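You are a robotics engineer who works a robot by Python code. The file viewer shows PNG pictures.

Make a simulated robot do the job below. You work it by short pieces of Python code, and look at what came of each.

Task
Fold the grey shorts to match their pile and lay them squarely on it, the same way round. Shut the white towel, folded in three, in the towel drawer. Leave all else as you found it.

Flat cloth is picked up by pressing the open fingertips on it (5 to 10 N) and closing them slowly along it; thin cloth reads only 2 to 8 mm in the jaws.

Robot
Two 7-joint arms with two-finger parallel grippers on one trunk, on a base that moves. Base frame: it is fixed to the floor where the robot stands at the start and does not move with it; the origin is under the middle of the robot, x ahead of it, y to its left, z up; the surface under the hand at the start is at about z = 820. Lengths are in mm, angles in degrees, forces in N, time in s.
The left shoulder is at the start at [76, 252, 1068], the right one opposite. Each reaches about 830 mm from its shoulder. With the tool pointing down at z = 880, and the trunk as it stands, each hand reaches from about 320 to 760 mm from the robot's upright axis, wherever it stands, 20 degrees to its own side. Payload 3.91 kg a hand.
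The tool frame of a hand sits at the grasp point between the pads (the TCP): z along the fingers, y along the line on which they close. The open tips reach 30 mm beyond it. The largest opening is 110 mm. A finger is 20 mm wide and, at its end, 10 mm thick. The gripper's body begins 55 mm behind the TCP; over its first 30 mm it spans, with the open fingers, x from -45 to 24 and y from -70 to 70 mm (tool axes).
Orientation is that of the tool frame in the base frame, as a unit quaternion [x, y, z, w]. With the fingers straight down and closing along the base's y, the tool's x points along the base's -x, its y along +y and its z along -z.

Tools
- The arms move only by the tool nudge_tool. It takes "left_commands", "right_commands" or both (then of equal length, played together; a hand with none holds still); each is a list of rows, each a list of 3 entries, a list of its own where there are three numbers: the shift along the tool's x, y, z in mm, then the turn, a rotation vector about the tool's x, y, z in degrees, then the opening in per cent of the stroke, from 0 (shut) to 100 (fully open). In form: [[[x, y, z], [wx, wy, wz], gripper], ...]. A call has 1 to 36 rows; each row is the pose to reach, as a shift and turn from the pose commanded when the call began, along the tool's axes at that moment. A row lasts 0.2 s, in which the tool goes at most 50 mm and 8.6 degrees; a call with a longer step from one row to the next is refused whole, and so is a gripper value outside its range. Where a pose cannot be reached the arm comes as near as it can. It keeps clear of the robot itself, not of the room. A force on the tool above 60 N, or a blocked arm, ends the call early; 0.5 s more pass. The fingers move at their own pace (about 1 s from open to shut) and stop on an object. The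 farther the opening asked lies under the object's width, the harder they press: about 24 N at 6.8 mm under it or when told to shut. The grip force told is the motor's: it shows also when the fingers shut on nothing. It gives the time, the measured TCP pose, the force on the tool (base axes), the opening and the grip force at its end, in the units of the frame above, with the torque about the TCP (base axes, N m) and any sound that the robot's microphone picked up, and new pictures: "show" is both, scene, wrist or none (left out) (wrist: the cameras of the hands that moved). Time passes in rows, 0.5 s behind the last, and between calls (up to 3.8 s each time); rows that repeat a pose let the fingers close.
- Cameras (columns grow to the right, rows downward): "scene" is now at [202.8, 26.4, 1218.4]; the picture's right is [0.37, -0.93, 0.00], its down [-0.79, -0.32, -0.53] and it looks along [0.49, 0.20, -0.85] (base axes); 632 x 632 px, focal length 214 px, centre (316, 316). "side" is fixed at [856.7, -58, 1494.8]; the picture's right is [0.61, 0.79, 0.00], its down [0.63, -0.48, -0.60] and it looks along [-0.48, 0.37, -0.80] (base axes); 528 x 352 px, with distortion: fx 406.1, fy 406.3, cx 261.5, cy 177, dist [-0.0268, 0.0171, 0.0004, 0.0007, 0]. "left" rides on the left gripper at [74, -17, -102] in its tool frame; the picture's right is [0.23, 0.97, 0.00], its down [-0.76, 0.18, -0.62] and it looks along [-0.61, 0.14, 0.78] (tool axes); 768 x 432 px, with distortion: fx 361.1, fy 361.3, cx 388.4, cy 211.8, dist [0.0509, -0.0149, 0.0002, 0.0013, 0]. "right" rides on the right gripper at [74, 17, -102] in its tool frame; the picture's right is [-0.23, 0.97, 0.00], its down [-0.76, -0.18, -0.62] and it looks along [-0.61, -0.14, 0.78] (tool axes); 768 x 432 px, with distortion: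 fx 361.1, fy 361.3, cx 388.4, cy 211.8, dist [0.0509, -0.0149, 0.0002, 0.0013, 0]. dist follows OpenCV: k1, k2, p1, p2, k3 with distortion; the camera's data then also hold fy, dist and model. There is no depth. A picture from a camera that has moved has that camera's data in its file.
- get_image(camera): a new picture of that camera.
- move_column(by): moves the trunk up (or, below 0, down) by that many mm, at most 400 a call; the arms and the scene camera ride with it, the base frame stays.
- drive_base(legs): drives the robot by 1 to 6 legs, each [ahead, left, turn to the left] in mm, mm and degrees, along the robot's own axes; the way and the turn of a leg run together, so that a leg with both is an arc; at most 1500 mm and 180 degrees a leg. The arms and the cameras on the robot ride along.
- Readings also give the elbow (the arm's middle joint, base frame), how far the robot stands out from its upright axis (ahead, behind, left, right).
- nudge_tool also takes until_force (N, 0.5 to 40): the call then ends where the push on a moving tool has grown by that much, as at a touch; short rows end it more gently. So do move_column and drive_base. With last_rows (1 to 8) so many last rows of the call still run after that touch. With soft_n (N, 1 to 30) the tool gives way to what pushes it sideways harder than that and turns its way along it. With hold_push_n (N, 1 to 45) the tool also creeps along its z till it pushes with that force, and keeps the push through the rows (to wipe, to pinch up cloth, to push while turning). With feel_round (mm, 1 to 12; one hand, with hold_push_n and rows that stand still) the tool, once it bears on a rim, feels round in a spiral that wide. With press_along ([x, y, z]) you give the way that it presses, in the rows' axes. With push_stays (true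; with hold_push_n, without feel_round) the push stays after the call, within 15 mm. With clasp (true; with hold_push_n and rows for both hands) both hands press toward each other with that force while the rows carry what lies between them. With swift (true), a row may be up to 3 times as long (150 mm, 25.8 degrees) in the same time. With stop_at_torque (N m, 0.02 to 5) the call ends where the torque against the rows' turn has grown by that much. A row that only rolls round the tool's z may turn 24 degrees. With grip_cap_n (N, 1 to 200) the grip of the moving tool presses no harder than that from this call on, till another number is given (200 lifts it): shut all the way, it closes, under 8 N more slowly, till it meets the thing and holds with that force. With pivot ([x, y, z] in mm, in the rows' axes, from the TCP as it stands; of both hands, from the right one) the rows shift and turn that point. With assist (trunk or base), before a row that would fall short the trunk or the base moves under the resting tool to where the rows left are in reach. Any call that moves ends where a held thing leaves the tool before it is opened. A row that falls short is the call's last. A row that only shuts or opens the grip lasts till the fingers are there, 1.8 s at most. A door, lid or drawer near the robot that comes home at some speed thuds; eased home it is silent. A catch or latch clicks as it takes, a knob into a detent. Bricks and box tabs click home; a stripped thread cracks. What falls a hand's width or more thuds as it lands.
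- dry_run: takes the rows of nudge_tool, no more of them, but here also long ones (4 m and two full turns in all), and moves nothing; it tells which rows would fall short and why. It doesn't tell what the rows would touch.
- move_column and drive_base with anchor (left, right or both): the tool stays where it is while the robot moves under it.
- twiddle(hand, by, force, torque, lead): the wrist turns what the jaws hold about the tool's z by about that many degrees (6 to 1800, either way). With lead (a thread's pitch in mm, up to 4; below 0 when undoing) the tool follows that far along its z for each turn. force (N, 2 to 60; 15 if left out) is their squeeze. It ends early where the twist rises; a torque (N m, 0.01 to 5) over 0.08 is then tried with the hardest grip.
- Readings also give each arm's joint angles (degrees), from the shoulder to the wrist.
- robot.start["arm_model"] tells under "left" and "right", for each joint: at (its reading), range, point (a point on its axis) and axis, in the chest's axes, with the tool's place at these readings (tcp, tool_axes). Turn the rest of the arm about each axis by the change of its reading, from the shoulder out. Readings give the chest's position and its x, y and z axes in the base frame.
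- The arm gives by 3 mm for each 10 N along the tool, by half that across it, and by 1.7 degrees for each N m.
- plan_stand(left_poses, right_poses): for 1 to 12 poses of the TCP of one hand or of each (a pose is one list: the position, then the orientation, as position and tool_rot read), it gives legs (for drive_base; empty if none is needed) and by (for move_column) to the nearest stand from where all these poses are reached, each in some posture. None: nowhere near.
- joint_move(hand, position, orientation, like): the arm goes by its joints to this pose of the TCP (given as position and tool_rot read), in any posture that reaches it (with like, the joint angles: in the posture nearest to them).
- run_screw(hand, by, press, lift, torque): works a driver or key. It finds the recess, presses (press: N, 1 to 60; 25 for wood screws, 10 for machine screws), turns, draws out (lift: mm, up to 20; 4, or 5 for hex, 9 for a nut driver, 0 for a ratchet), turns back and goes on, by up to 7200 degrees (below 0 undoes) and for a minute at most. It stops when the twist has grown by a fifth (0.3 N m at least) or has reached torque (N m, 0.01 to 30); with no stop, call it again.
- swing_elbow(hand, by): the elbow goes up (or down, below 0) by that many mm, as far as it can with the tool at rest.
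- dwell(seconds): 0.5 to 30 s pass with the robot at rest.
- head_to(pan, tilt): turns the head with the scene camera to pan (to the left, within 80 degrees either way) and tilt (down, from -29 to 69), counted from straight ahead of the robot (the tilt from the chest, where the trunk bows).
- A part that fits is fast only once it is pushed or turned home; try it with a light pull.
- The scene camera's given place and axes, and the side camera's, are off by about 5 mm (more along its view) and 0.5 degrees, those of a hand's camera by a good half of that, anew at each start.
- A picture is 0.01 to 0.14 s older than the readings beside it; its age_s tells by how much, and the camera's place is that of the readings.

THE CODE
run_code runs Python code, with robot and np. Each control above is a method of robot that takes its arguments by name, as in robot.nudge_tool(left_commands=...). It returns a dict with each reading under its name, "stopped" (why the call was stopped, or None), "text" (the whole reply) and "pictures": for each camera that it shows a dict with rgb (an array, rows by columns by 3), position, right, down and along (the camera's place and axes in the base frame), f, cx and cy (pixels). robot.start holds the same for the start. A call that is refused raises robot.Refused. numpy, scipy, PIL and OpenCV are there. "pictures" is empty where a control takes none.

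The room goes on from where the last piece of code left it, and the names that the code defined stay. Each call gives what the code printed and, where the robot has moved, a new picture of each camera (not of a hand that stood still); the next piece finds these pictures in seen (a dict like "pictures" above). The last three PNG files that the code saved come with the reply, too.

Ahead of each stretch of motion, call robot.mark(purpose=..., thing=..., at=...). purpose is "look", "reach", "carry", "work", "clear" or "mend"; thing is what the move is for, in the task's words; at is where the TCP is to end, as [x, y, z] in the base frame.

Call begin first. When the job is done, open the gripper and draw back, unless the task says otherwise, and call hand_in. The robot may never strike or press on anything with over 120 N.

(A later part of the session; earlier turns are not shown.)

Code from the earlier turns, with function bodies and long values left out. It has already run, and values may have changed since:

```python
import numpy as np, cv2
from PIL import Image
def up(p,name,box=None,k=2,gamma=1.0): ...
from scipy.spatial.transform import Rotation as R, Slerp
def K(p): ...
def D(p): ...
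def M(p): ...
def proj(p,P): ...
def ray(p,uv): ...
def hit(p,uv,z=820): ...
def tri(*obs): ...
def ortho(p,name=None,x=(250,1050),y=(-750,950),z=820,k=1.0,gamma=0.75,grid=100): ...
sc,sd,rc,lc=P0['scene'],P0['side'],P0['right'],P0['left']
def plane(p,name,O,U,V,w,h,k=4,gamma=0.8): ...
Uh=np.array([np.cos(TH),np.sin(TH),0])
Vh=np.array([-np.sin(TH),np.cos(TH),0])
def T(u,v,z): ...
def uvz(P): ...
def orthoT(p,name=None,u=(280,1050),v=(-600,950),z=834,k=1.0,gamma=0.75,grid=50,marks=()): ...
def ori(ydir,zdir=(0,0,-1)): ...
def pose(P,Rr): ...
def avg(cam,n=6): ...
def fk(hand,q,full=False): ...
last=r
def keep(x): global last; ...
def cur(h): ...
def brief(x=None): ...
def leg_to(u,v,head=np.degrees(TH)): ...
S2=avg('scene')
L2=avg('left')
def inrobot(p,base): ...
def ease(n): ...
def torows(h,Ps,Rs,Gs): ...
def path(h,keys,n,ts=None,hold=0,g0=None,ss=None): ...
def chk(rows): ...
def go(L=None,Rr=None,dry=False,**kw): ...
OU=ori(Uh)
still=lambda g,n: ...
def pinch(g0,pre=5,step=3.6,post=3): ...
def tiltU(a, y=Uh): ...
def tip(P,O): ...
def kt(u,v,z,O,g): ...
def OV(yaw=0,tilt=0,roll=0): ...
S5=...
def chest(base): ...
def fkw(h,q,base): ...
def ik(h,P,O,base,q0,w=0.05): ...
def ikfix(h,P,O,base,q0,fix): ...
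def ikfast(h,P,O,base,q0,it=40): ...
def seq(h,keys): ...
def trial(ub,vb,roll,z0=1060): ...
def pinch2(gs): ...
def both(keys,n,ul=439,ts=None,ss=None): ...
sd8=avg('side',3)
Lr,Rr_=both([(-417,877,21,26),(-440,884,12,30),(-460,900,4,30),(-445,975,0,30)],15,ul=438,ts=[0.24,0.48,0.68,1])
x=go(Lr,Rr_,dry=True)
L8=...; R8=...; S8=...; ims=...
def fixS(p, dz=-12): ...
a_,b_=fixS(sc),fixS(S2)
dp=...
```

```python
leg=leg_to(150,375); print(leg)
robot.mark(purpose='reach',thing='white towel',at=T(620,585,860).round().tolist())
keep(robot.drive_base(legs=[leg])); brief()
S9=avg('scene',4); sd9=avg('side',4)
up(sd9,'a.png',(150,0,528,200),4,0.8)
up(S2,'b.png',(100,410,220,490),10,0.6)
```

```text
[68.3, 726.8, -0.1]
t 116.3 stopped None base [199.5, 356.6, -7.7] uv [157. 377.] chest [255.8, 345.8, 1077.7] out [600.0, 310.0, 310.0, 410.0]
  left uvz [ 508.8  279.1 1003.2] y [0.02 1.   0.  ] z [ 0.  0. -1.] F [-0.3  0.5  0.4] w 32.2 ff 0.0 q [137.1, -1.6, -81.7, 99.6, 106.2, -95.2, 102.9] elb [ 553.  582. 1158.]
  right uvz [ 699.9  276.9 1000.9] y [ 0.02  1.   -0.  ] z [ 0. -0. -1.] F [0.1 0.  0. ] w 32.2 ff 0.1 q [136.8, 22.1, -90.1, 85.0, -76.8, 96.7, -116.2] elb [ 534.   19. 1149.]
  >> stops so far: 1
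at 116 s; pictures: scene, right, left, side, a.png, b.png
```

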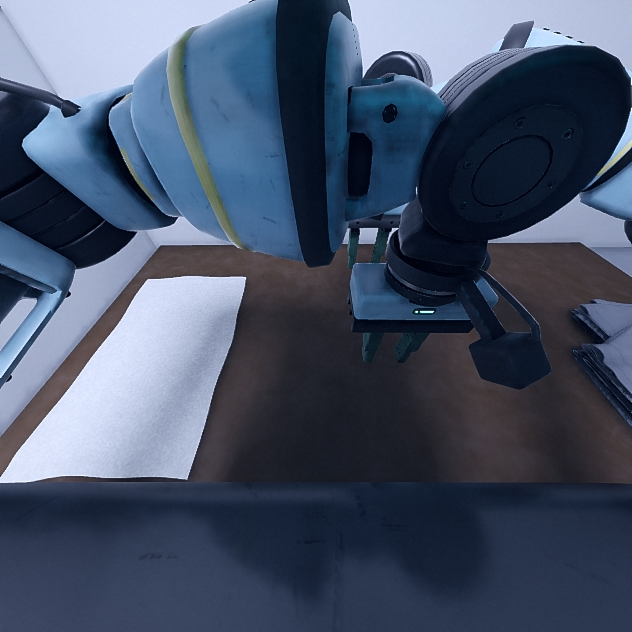

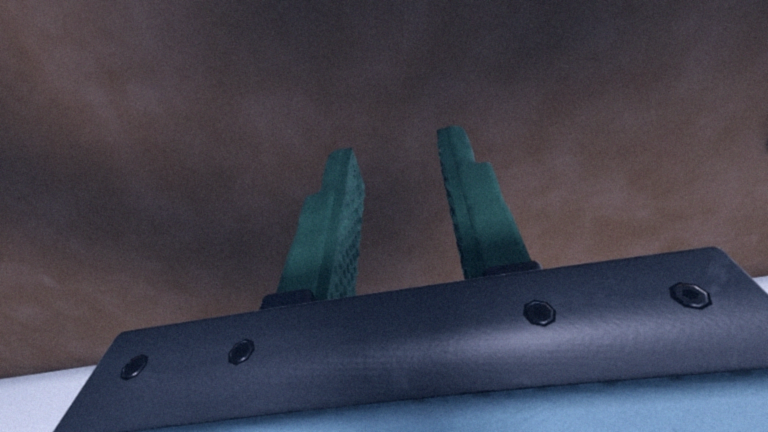

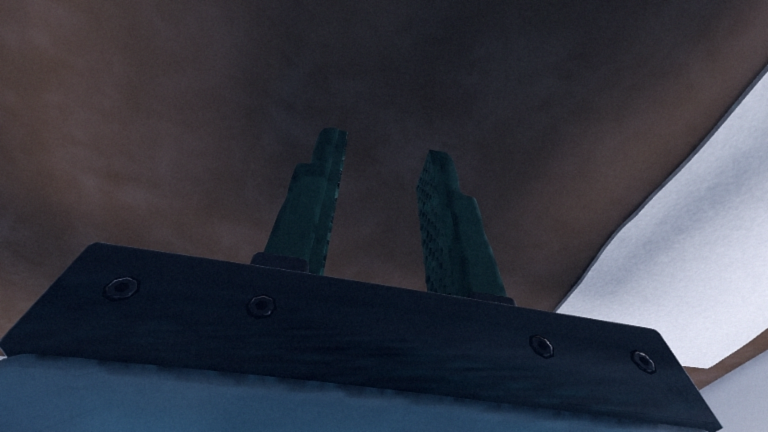

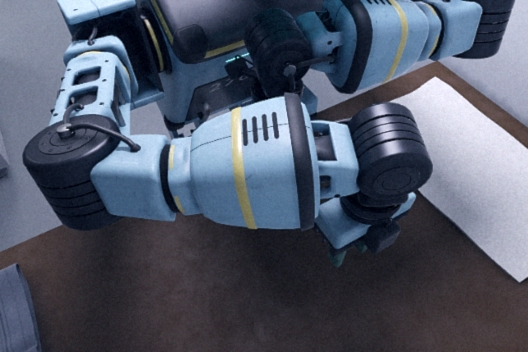

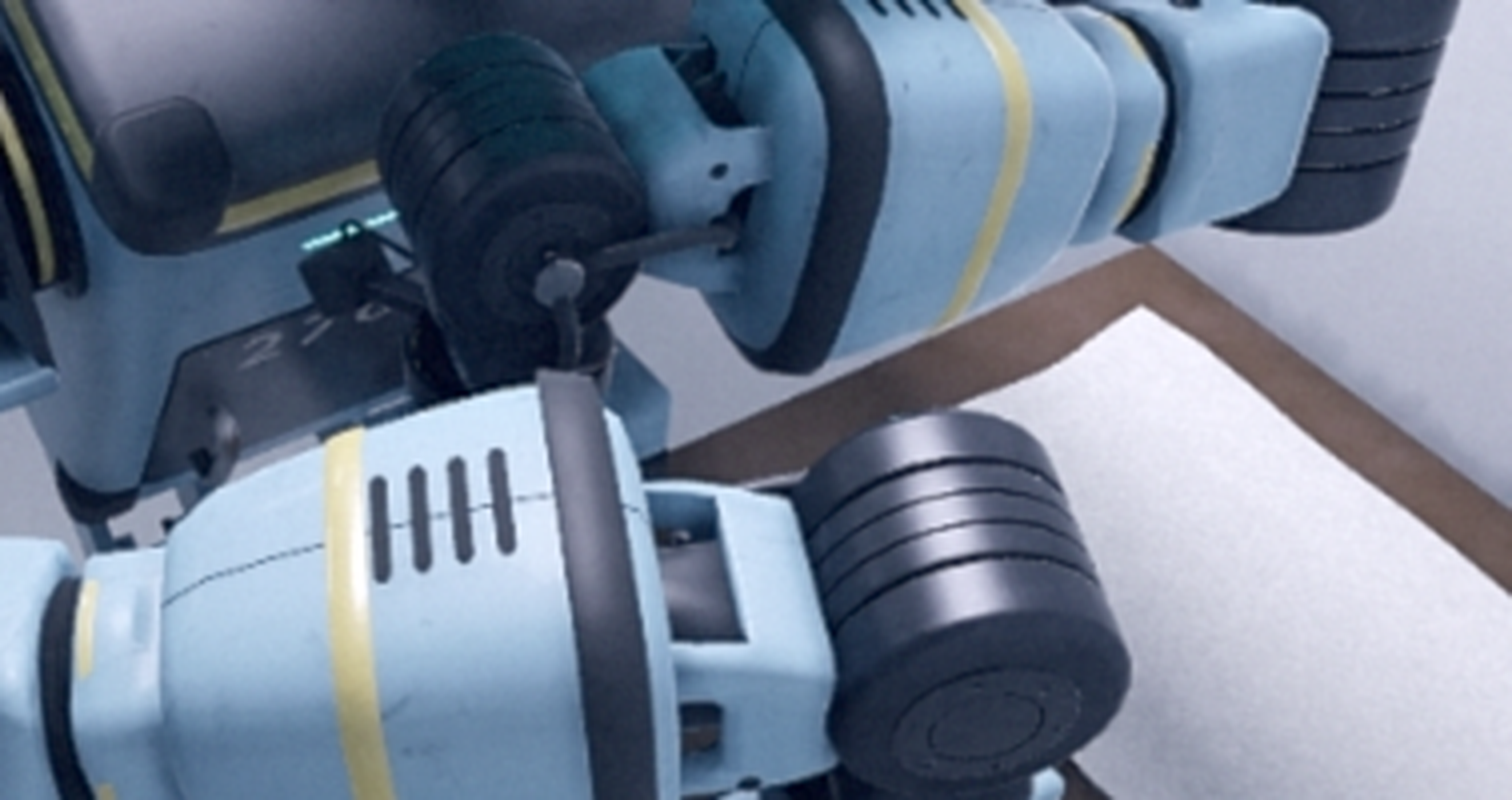

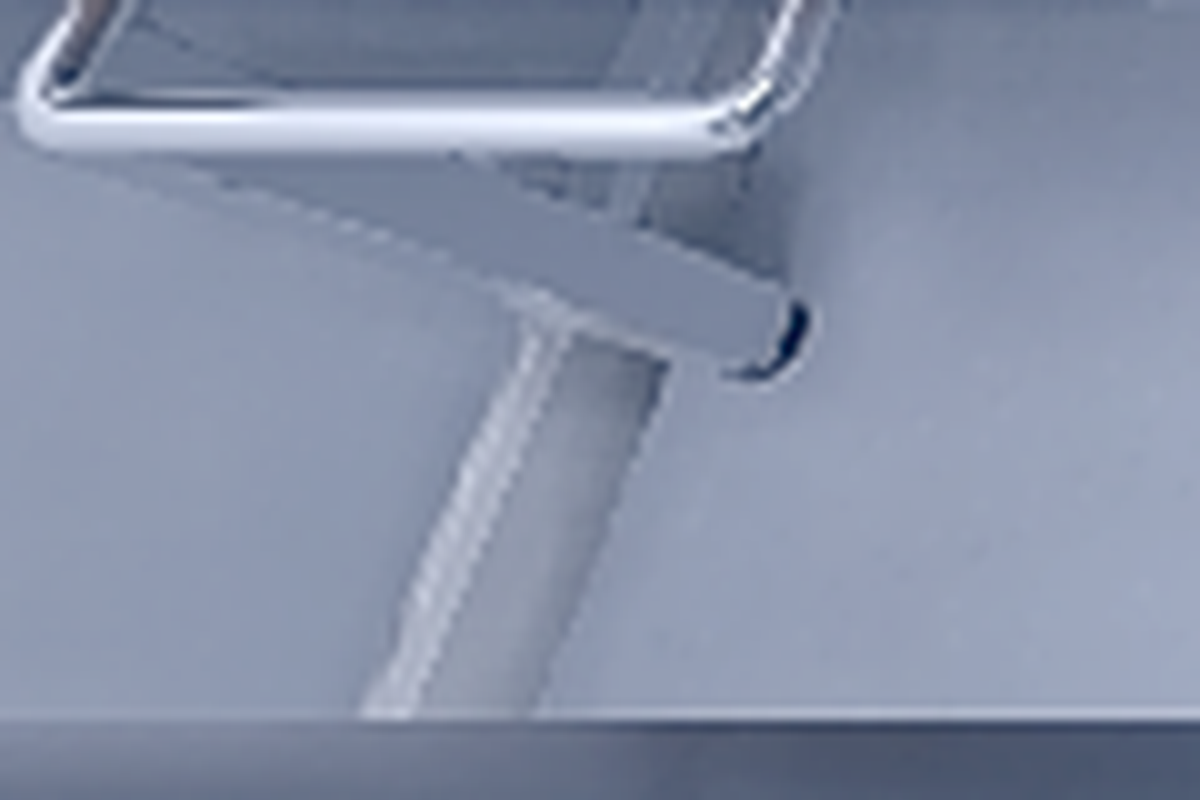

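```python
b_=fixS(S2)
print([uvz(hit(b_,px,0)).round(0) for px in [(166.5,447),(154,481),(176,444)]])
print([uvz(hit(sd,px,0)).round(0) for px in [(193,7),(290,124)]])
orthoT(fixS(S9),'a.png',u=(300,950),v=(150,950),z=825,k=1.6)
L1=path('left',[(T(585,520,925),OU*R.from_rotvec([0,0,-0.25]),100),(T(619,580,868),OU,100)],16,ts=[0.75,1])
R1=path('right',[(T(755,150,965),OU,33)],16)
go(L1,R1,dry=True)
print(robot.dry_run(left_commands=seq('left',[(T(585,520,925),OU,100),(T(619,580,855),OU,100),(T(600,420,855),OU,100),(T(585,275,855),OU,100),(T(600,300,920),OU,100),(T(795,505,900),OU,33),(T(795,505,853),OU,33)]),
  right_commands=seq('right',[(T(755,150,965),OU,33)]*5+[(T(795,265,900),OU,33),(T(795,265,851),OU,33)]))['text'])
```

```text
[array([349., 901.,   0.]), array([217., 898.,  -0.]), array([362., 860.,  -0.])]
[array([-1605.,   961.,     0.]), array([-335.,  920.,    0.])]
[(np.float64(30.5), np.float64(8.3)), (np.float64(11.9), np.float64(7.4))]
every row is in reach
every row is in reach
at 116 s; pictures: scene, side, a.png
```

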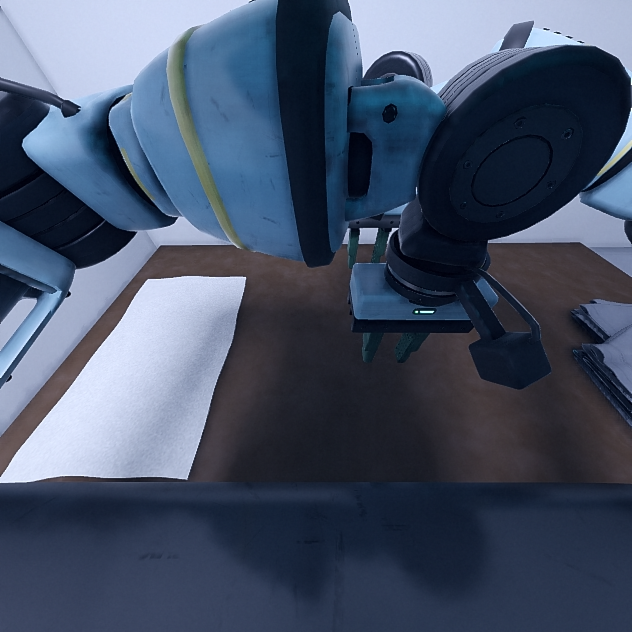

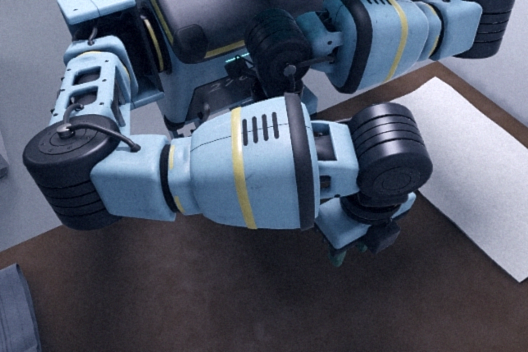

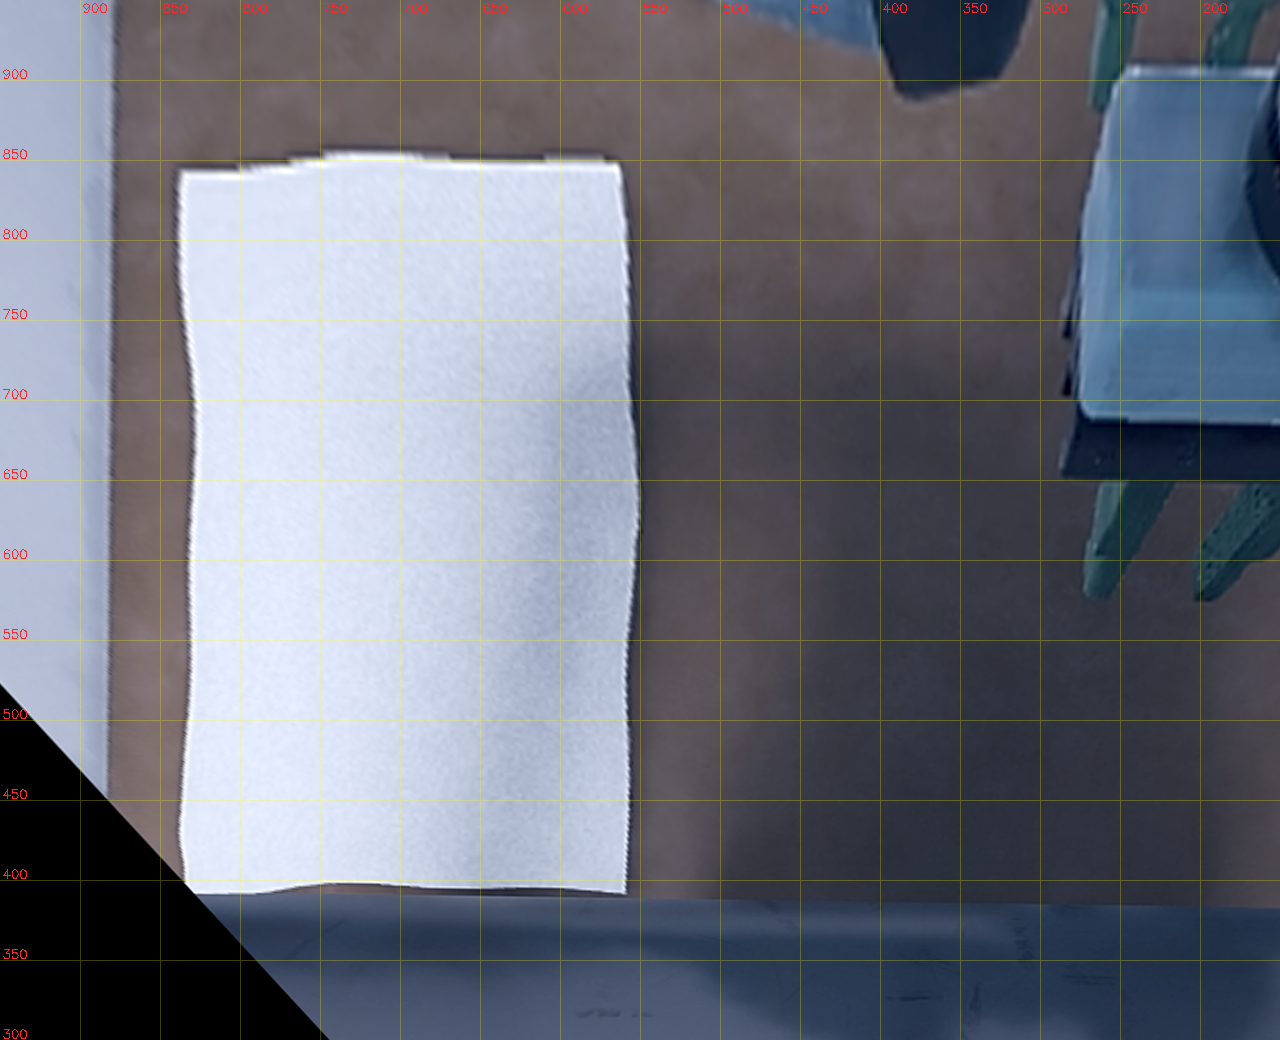

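```python
def basenow():
    x,y,h=last['robot x, y, heading']; w=uvz([x,y,0]); return (w[0],w[1],h)
def predict(h,rows,base=None,q=None):
    P0_,R0=cur(h); q=np.array(last[h+'_joint angles'],float) if q is None else q; b=base or basenow(); out=[]
    for r_ in rows:
        P=P0_+R0.apply(r_[0]); O=R0*R.from_rotvec(np.radians(r_[1])); q,e=ikfast(h,P,O,b,q)
        out.append(np.r_[uvz(fkw(h,q,b)[2][3]),e,q])
    return np.array(out)
def OUr(roll=0,tilt=0):  # closing along u; roll>0 tips toward +v; tilt>0 tips away from robot
    return R.from_rotvec(Uh*np.radians(roll))*R.from_rotvec(-Vh*np.radians(tilt))*OU
L1=path('left',[kt(590,500,900,OUr(15)*R.from_rotvec([0,0,-0.3]),100),kt(619,584,836,OUr(24),100)],17,ts=[0.72,1])
R1=path('right',[(T(755,150,965),OU,33)],17)
go(L1,R1,dry=True)
print(predict('left',L1).round(0)[[5,10,13,16]])
```

```text
[(np.float64(29.3), np.float64(8.0)), (np.float64(11.2), np.float64(7.0))]
every row is in reach
[[ 563.  655. 1131.    0.  132.   11.  -82.  106.  106. -103.   67.]
 [ 549.  743. 1096.    0.  127.   26.  -87.  113.   96. -108.   18.]
 [ 535.  778. 1077.    0.  124.   33.  -93.  113.   88. -108.   -4.]
 [ 530.  788. 1068.    0.  123.   35.  -96.  112.   83. -108.  -12.]]
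at 116 s; pictures: scene, side
```

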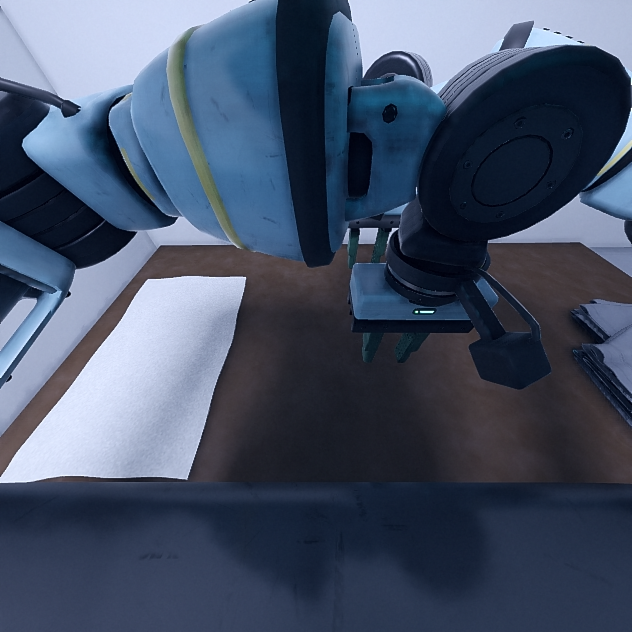

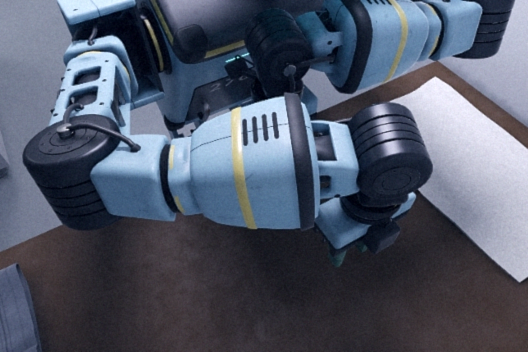

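```python
robot.mark(purpose='reach',thing='white towel',at=T(619,572,856).round().tolist())
go(L1,R1)
go(still(100,6),None,hold_push_n=4)
```

```text
t 120.0 stopped None base [199.6, 356.8, -7.7] uv [157. 378.] chest [255.7, 346.8, 1078.3] out [660.0, 310.0, 480.0, 480.0]
  left uvz [618.3 572.1 863.2] y [ 1. -0.  0.] z [ 0.    0.41 -0.91] F [-0.2  0.2  0.2] w 110.0 ff 0.0 q [130.4, 33.7, -105.5, 112.3, 87.5, -100.8, -11.8] elb [ 527.  782. 1103.]
  right uvz [754.2 150.9 965.4] y [ 1.  0. -0.] z [-0. -0. -1.] F [0.3 0.4 0.1] w 35.4 ff 0.0 q [135.6, 33.0, -97.0, 77.8, -78.9, 93.2, -46.5] elb [ 513.  -38. 1134.]
  >> left joints allow a turn about the tool's z of: [160.0, -180.0]
  >> right joints allow a turn about the tool's z of: [220.0, -120.0]
  >> stops so far: 1
t 121.5 stopped None base [199.6, 356.8, -7.7] uv [157. 378.] chest [255.6, 346.5, 1078.4] out [660.0, 310.0, 480.0, 480.0]
  left uvz [618.7 575.1 856. ] y [1. 0. 0.] z [ 0.    0.41 -0.91] F [-0.  -0.6  3.7] w 110.0 ff 0.0 q [129.7, 34.2, -106.0, 112.3, 86.5, -100.3, -11.9] elb [ 526.  785. 1099.]
  right uvz [754.2 150.5 965.2] y [ 1.  0. -0.] z [-0. -0. -1.] F [ 0.  -0.1  0.1] w 35.4 ff 0.1 q [135.5, 33.1, -97.0, 77.8, -78.8, 93.1, -46.5] elb [ 512.  -40. 1134.]
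  >> left joints allow a turn about the tool's z of: [160.0, -180.0]
  >> stops so far: 1
at 121 s; pictures: scene, right, left, side
```

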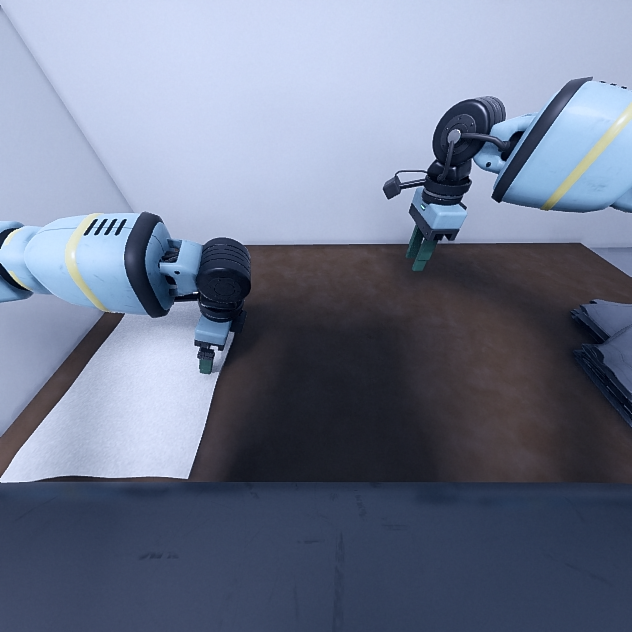

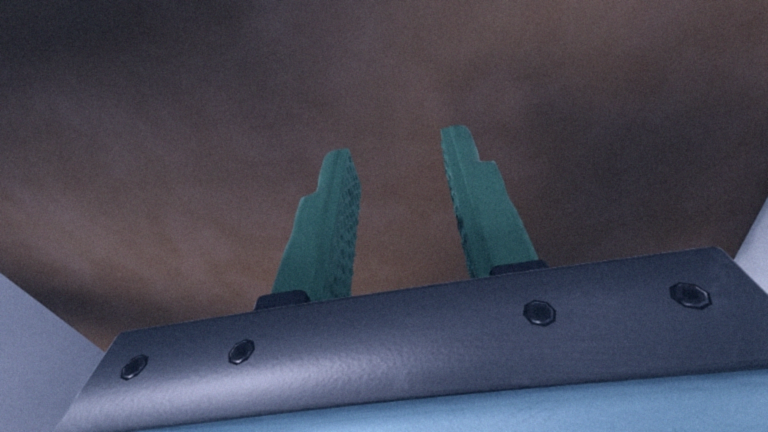

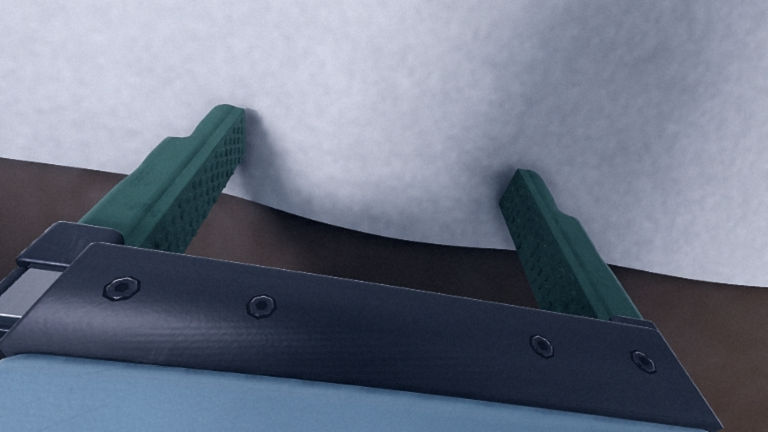

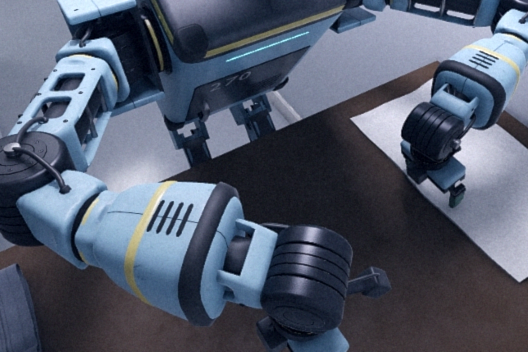

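```python
P_,O_=cur('left'); tp=uvz(P_+30*O_.apply([0,0,1.])); print(tp)
c0=tp-np.array([0,10*np.cos(np.radians(24)),10*np.sin(np.radians(24))])
def ck(du,dv,ro): return kt(c0[0]+du,c0[1]+dv+10*np.cos(np.radians(ro)),c0[2]+10*np.sin(np.radians(ro)),OUr(ro),100)
L1=path('left',[ck(-17,-156,17),ck(-32,-312,5)],18,ts=[0.5,1])
x=go(L1,None,dry=True)
if 'every row' in x['text']:
    robot.mark(purpose='carry',thing='white towel',at=T(587,273,855).round().tolist())
    go(L1,None,hold_push_n=4)
    S9=avg('scene',3); sd9=avg('side',3)
    orthoT(fixS(S9),'a.png',u=(300,950),v=(100,700),z=825,k=1.6)
    orthoT(sd9,'b.png',u=(300,950),v=(100,700),z=825,k=1.6)
```

```text
[618.74296269 587.33710539 828.60258919]
[(np.float64(22.7), np.float64(1.8))]
every row is in reach
t 125.5 stopped None base [199.6, 356.7, -7.7] uv [157. 378.] chest [255.6, 346.9, 1078.3] out [660.0, 310.0, 310.0, 480.0]
  left uvz [586.1 277.3 855.4] y [ 1.   -0.   -0.01] z [-0.01  0.09 -1.  ] F [-0.8  1.   5.1] w 110.0 ff 0.0 q [119.7, -4.0, -91.5, 86.2, 88.3, -93.5, 0.8] elb [ 563.  568. 1054.]
  right uvz [754.1 150.9 965.5] y [ 1.  0. -0.] z [-0. -0. -1.] F [ 0.1 -0.2  0.1] w 35.4 ff 0.0 q [135.5, 33.1, -96.9, 77.8, -78.8, 93.1, -46.5] elb [ 512.  -40. 1134.]
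  >> left joints allow a turn about the tool's z of: [170.0, -170.0]
  >> stops so far: 1
at 126 s; pictures: scene, left, side, a.png, b.png
```

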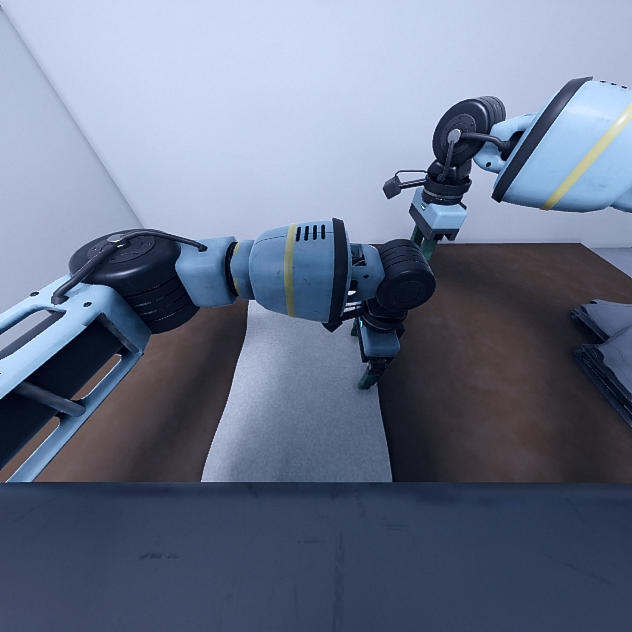

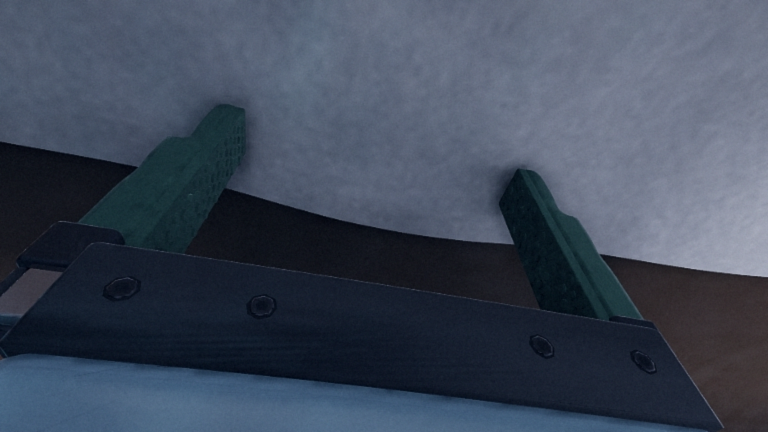

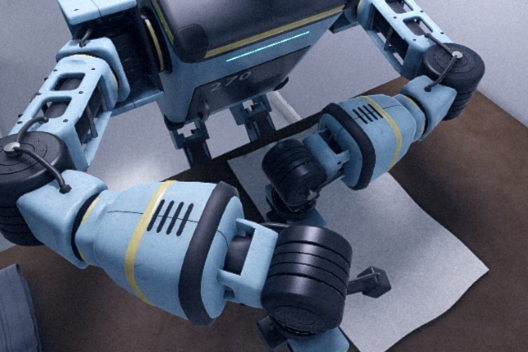

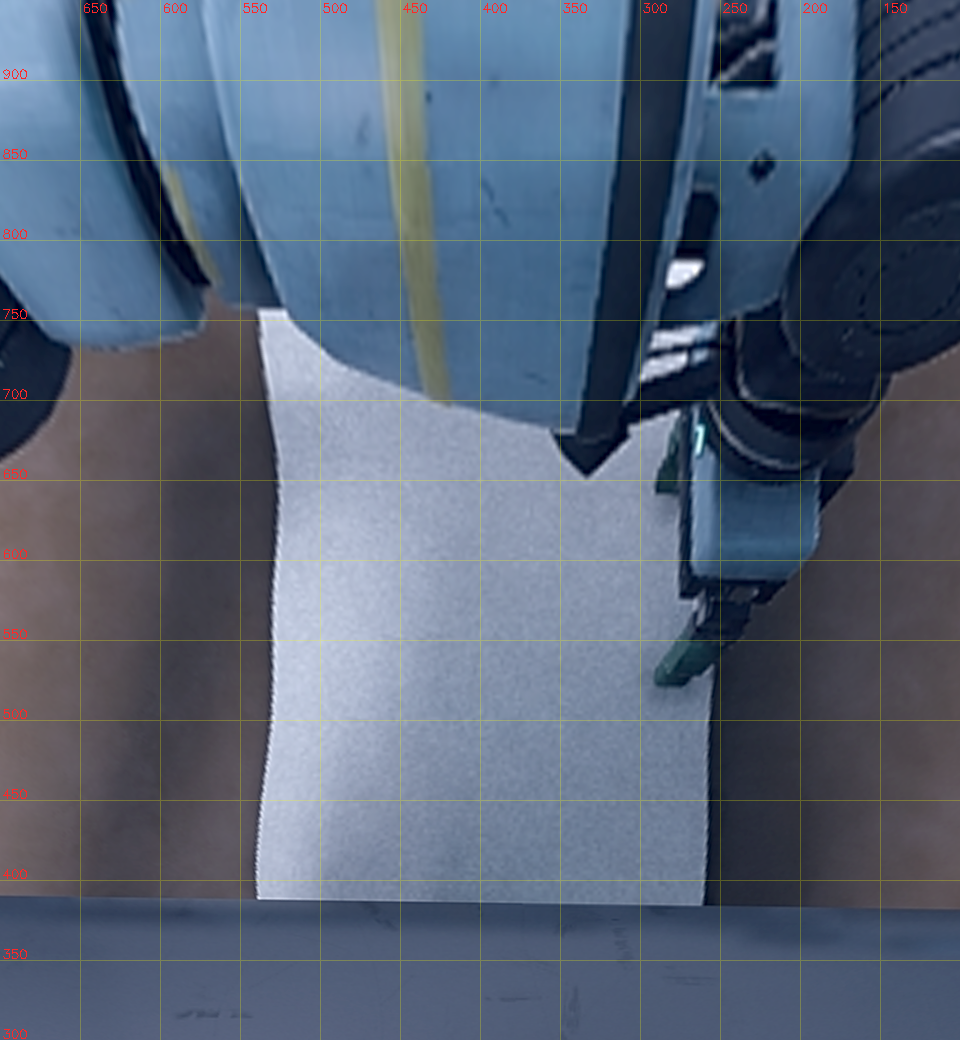

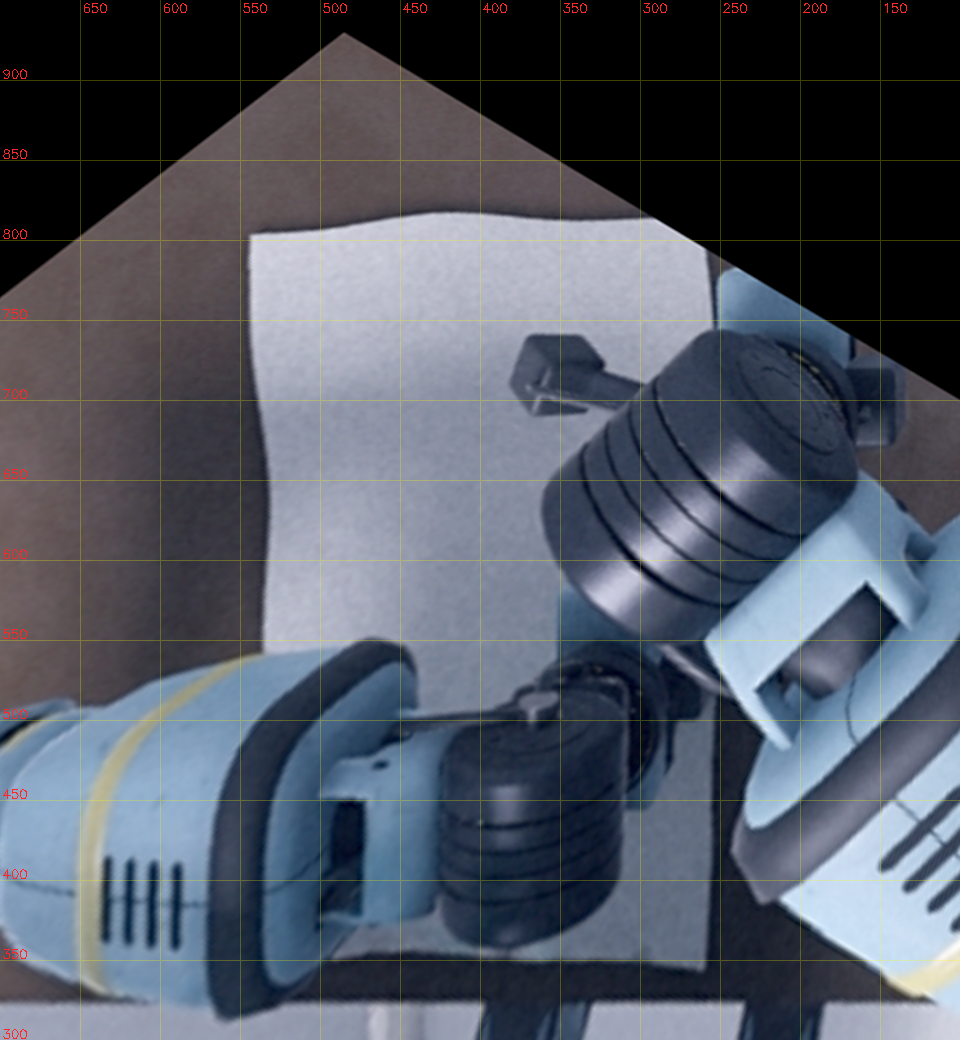

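```python
robot.mark(purpose='reach',thing='white towel',at=T(780,515,853).round().tolist())
L1=path('left',[(T(592,286,890),OUr(4),95),(T(700,420,912),OUr(1),55),(T(779,515,885),OU,33)],15,ts=[0.15,0.6,1])
R1=path('right',[(T(758,160,958),OU,33),(T(780,235,915),OU,33),(T(788,285,883),OU,33)],15,ts=[0.15,0.6,1])
x=go(L1,R1,dry=True); print(predict('left',L1).round(0)[[5,10,14]])
if 'every row' in x['text']:
    go(L1,R1)
    La=avg('left',3);Ra=avg('right',3)
    orthoT(La,'a.png',u=(700,870),v=(420,580),z=825,k=5,grid=10)
    orthoT(Ra,'b.png',u=(700,870),v=(210,370),z=822,k=5,grid=10)
```

```text
[(np.float64(42.1), np.float64(0.6)), (np.float64(20.4), np.float64(0.1))]
every row is in reach
[[ 570.  633. 1078.    0.  123.    7.  -87.   89.   91.  -96.   -6.]
 [ 558.  717. 1074.    0.  123.   22.  -87.   79.   90.  -94.  -31.]
 [ 555.  728. 1065.    0.  121.   23.  -87.   72.   88.  -92.  -41.]]
t 128.9 stopped None base [199.6, 356.7, -7.7] uv [157. 378.] chest [255.8, 346.6, 1078.0] out [690.0, 310.0, 430.0, 360.0]
  left uvz [778.  515.4 883. ] y [1.   0.   0.01] z [ 0.01 -0.01 -1.  ] F [-0.4  0.1  0.4] w 36.0 ff 0.1 q [121.0, 23.8, -87.4, 72.0, 88.3, -91.3, -41.0] elb [ 552.  728. 1064.]
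  right uvz [788.6 284.7 882.4] y [1.   0.   0.01] z [ 0.01  0.   -1.  ] F [-0.1 -0.2  0.1] w 35.4 ff 0.1 q [127.2, 11.5, -99.5, 60.3, -81.5, 85.1, -42.8] elb [ 558.   80. 1093.]
  >> left joints allow a turn about the tool's z of: [130.0, -210.0]
  >> right joints allow a turn about the tool's z of: [220.0, -130.0]
  >> stops so far: 1
at 129 s; pictures: scene, right, left, side, a.png, b.png
```

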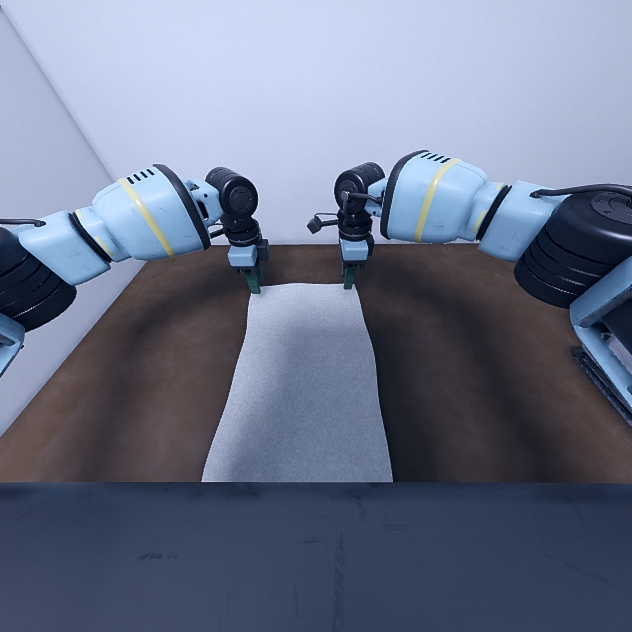

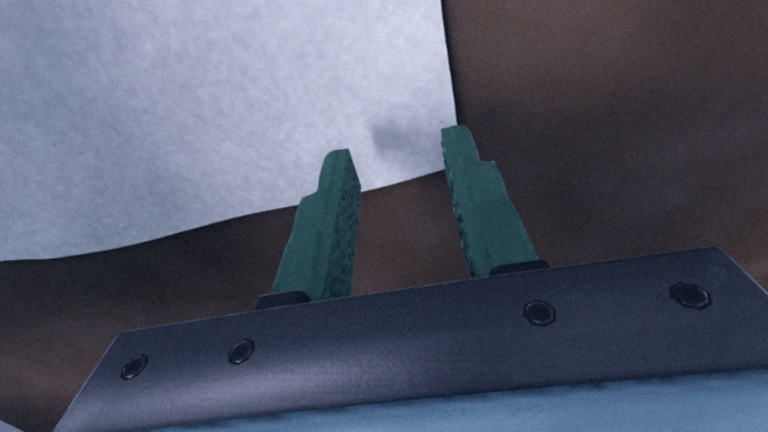

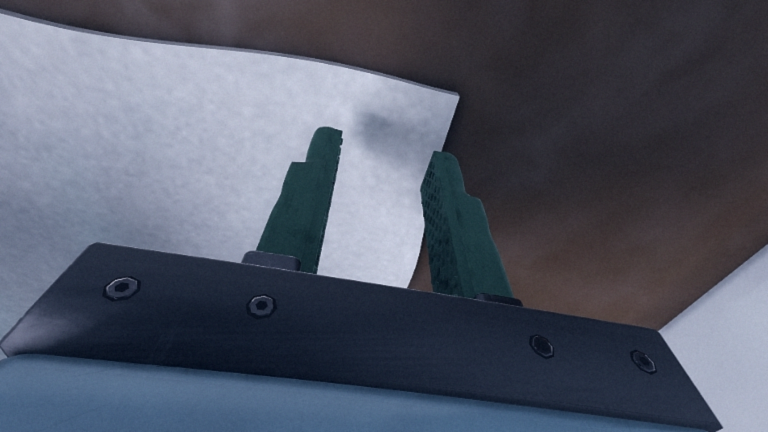

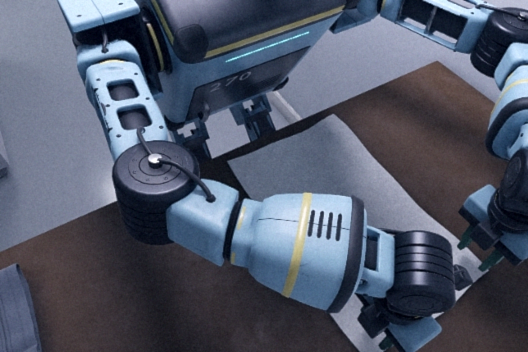

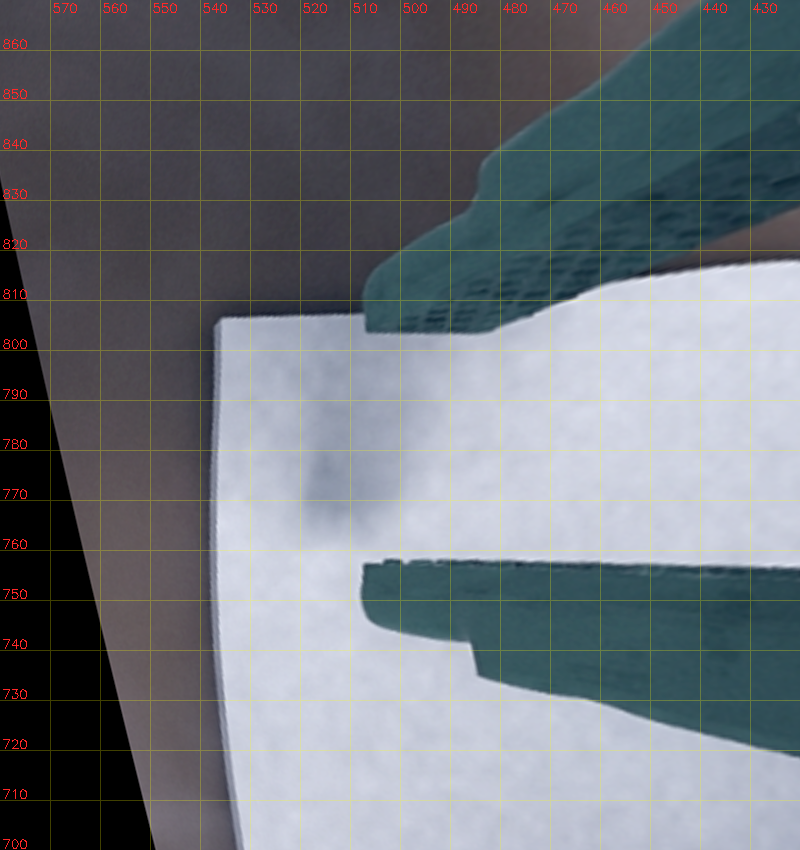

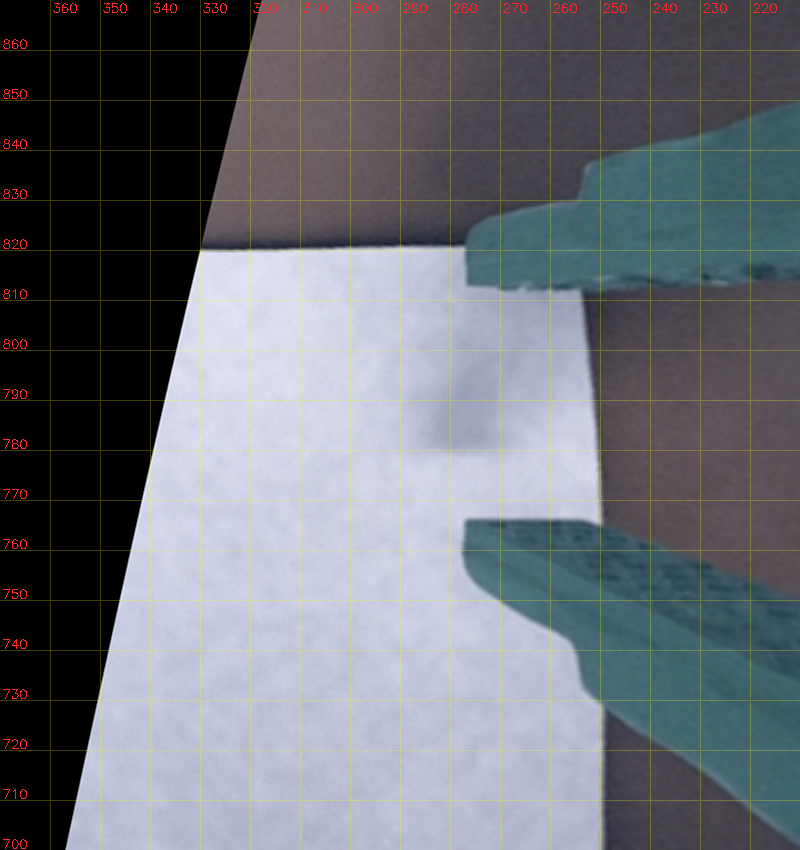

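```python
go(path('left',[(T(781,516,860),OU,33)],3),path('right',[(T(795,278,857),OU,33)],3))
robot.mark(purpose='work',thing='white towel',at=T(781,516,853).round().tolist())
gs=[33]*6+[28,23,18,13,0,0,0]
go(pinch2(gs),pinch2(gs),hold_push_n=7)
```

```text
t 130.0 stopped None base [199.6, 356.8, -7.7] uv [157. 378.] chest [255.8, 346.6, 1078.0] out [700.0, 310.0, 420.0, 360.0]
  left uvz [781.6 515.5 860.6] y [ 1.  0. -0.] z [-0.    0.01 -1.  ] F [-0.4  0.3  0.4] w 36.0 ff 0.0 q [119.1, 22.9, -88.0, 70.1, 87.0, -90.1, -42.0] elb [ 553.  723. 1052.]
  right uvz [794.7 277.9 857.4] y [ 1.  0. -0.] z [-0. -0. -1.] F [-0.1 -0.1  0.2] w 35.4 ff 0.1 q [124.8, 11.1, -100.1, 57.7, -82.3, 83.5, -45.0] elb [ 558.   82. 1079.]
  >> left joints allow a turn about the tool's z of: [130.0, -210.0]
  >> right joints allow a turn about the tool's z of: [220.0, -120.0]
  >> stops so far: 1
t 133.9 stopped None base [199.6, 356.8, -7.7] uv [157. 378.] chest [254.9, 346.7, 1078.2] out [700.0, 310.0, 420.0, 360.0]
  left uvz [780.9 515.2 854.4] y [ 1. -0. -0.] z [-0.    0.01 -1.  ] F [ 1.1 -0.7  5.9] w 4.3 ff 24.0 q [118.3, 22.8, -87.9, 69.9, 86.5, -89.7, -42.2] elb [ 554.  723. 1048.]
  right uvz [794.4 278.  851.5] y [ 1.   -0.01  0.  ] z [ 0.  0. -1.] F [-0.2 -0.2  7.3] w 4.2 ff 23.8 q [124.2, 11.1, -100.2, 57.7, -82.8, 82.8, -44.5] elb [ 559.   82. 1075.]
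  >> left joints allow a turn about the tool's z of: [130.0, -210.0]
  >> right joints allow a turn about the tool's z of: [220.0, -120.0]
  >> stops so far: 1
at 134 s; pictures: scene, right, left, side
```

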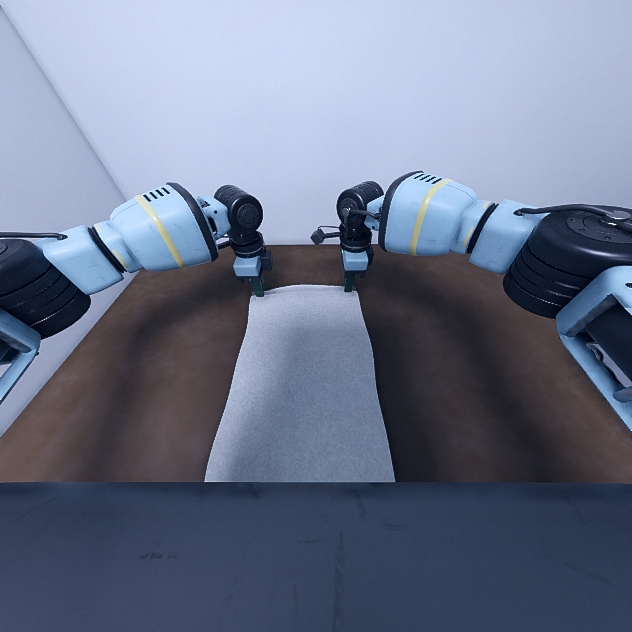

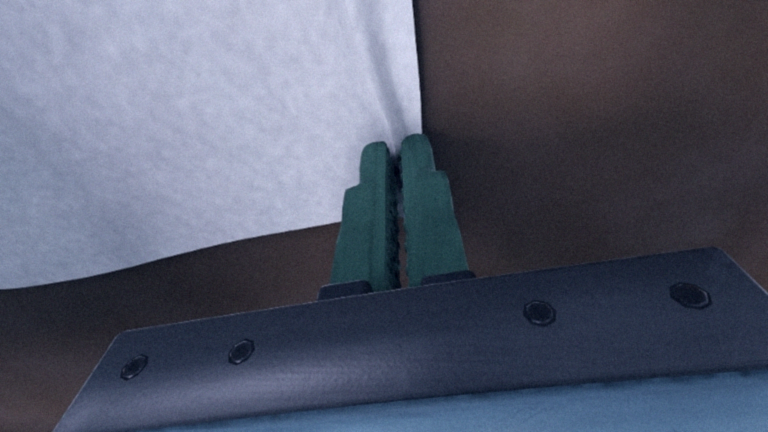

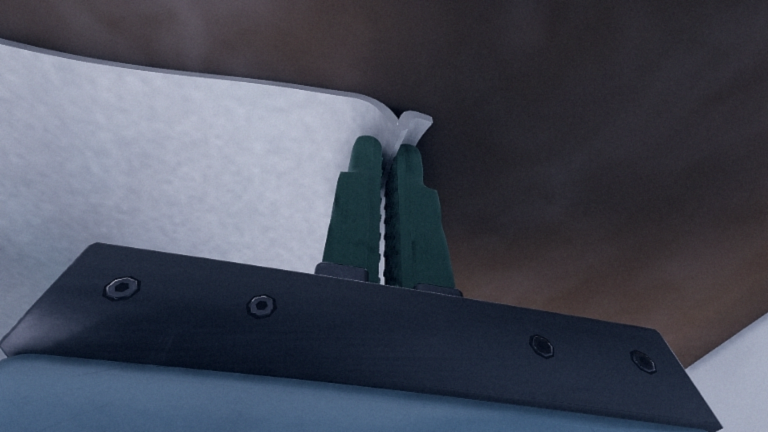

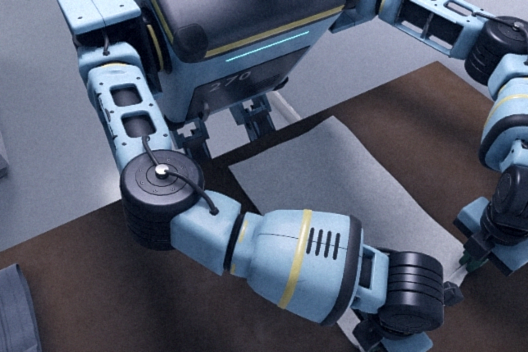

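```python
sdx=avg('side',3)
print([uvz(hit(sdx,px,824)).round(0) for px in [(229,165),(331,115)]])
robot.mark(purpose='work',thing='white towel',at=T(670,515,950).round().tolist())
keep(robot.swing_elbow(hand='left',by=105)); brief()
def bothU(keys,n,vl=515,vr=278,du=13,ts=None,ss=None):
    L=path('left',[kt(u,vl,z,OUr(0,t),g) for u,z,t,g in keys],n,ts=ts,ss=ss)
    Rr=path('right',[kt(u+du,vr,z-3,OUr(0,t),g) for u,z,t,g in keys],n,ts=ts,ss=ss)
    return L,Rr
L1,R1=bothU([(767,872,6,0),(730,909,13,0),(678,922,21,0)],11,ts=[0.33,0.66,1])
x=go(L1,R1,dry=True); pr=predict('left',L1); print(pr.round(0)[[3,6,10]])
if 'every row' in x['text'] and pr[:,1].max()<790:
    go(L1,R1)
```

```text
[array([358., 259., 824.]), array([347., 535., 824.])]
t 135.4 stopped None base [199.5, 356.7, -7.7] uv [157. 378.] chest [254.9, 346.0, 1077.5] out [700.0, 310.0, 400.0, 360.0]
  left uvz [780.5 513.4 854.9] y [ 1. -0.  0.] z [ 0.  0. -1.] F [-0.3 -2.   7.6] w 4.3 ff 23.5 q [139.7, 16.3, -127.7, 70.1, 119.2, -67.3, -47.4] elb [ 551.  692. 1148.]
  right uvz [794.4 278.  851.6] y [ 1. -0.  0.] z [ 0.  0. -1.] F [-0.2 -0.1  6.9] w 4.2 ff 23.9 q [124.2, 11.1, -100.0, 57.7, -83.0, 82.9, -44.5] elb [ 559.   82. 1074.]
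  >> stops so far: 1
[(np.float64(21.5), np.float64(2.9)), (np.float64(21.4), np.float64(2.9))]
every row is in reach
[[ 534.  715. 1193.    0.  148.   20. -129.   82.  116.  -64.  -40.]
 [ 500.  740. 1240.    0.  159.   24. -131.  100.  109.  -58.  -27.]
 [ 470.  758. 1268.    0.  167.   27. -133.  117.   97.  -54.   -9.]]
t 138.1 stopped None base [199.6, 356.7, -7.7] uv [157. 378.] chest [255.7, 346.2, 1077.7] out [560.0, 310.0, 500.0, 450.0]
  left uvz [668.3 515.9 947.5] y [0.94 0.   0.35] z [ 0.35 -0.   -0.94] F [-0.1 -3.5  0.2] w 4.2 ff 24.0 q [150.9, 36.2, -113.7, 116.7, 87.6, -70.5, -9.6] elb [ 491.  797. 1195.]
  right uvz [681.3 278.3 944.8] y [0.94 0.01 0.35] z [ 0.35  0.   -0.94] F [0.7 3.6 0.6] w 4.2 ff 24.2 q [138.7, 28.4, -100.1, 109.0, -97.1, 79.4, -9.6] elb [ 520.  -15. 1150.]
  >> left joints allow a turn about the tool's z of: [160.0, -180.0]
  >> right joints allow a turn about the tool's z of: [180.0, -160.0]
  >> stops so far: 1
at 138 s; pictures: scene, right, left, side
```

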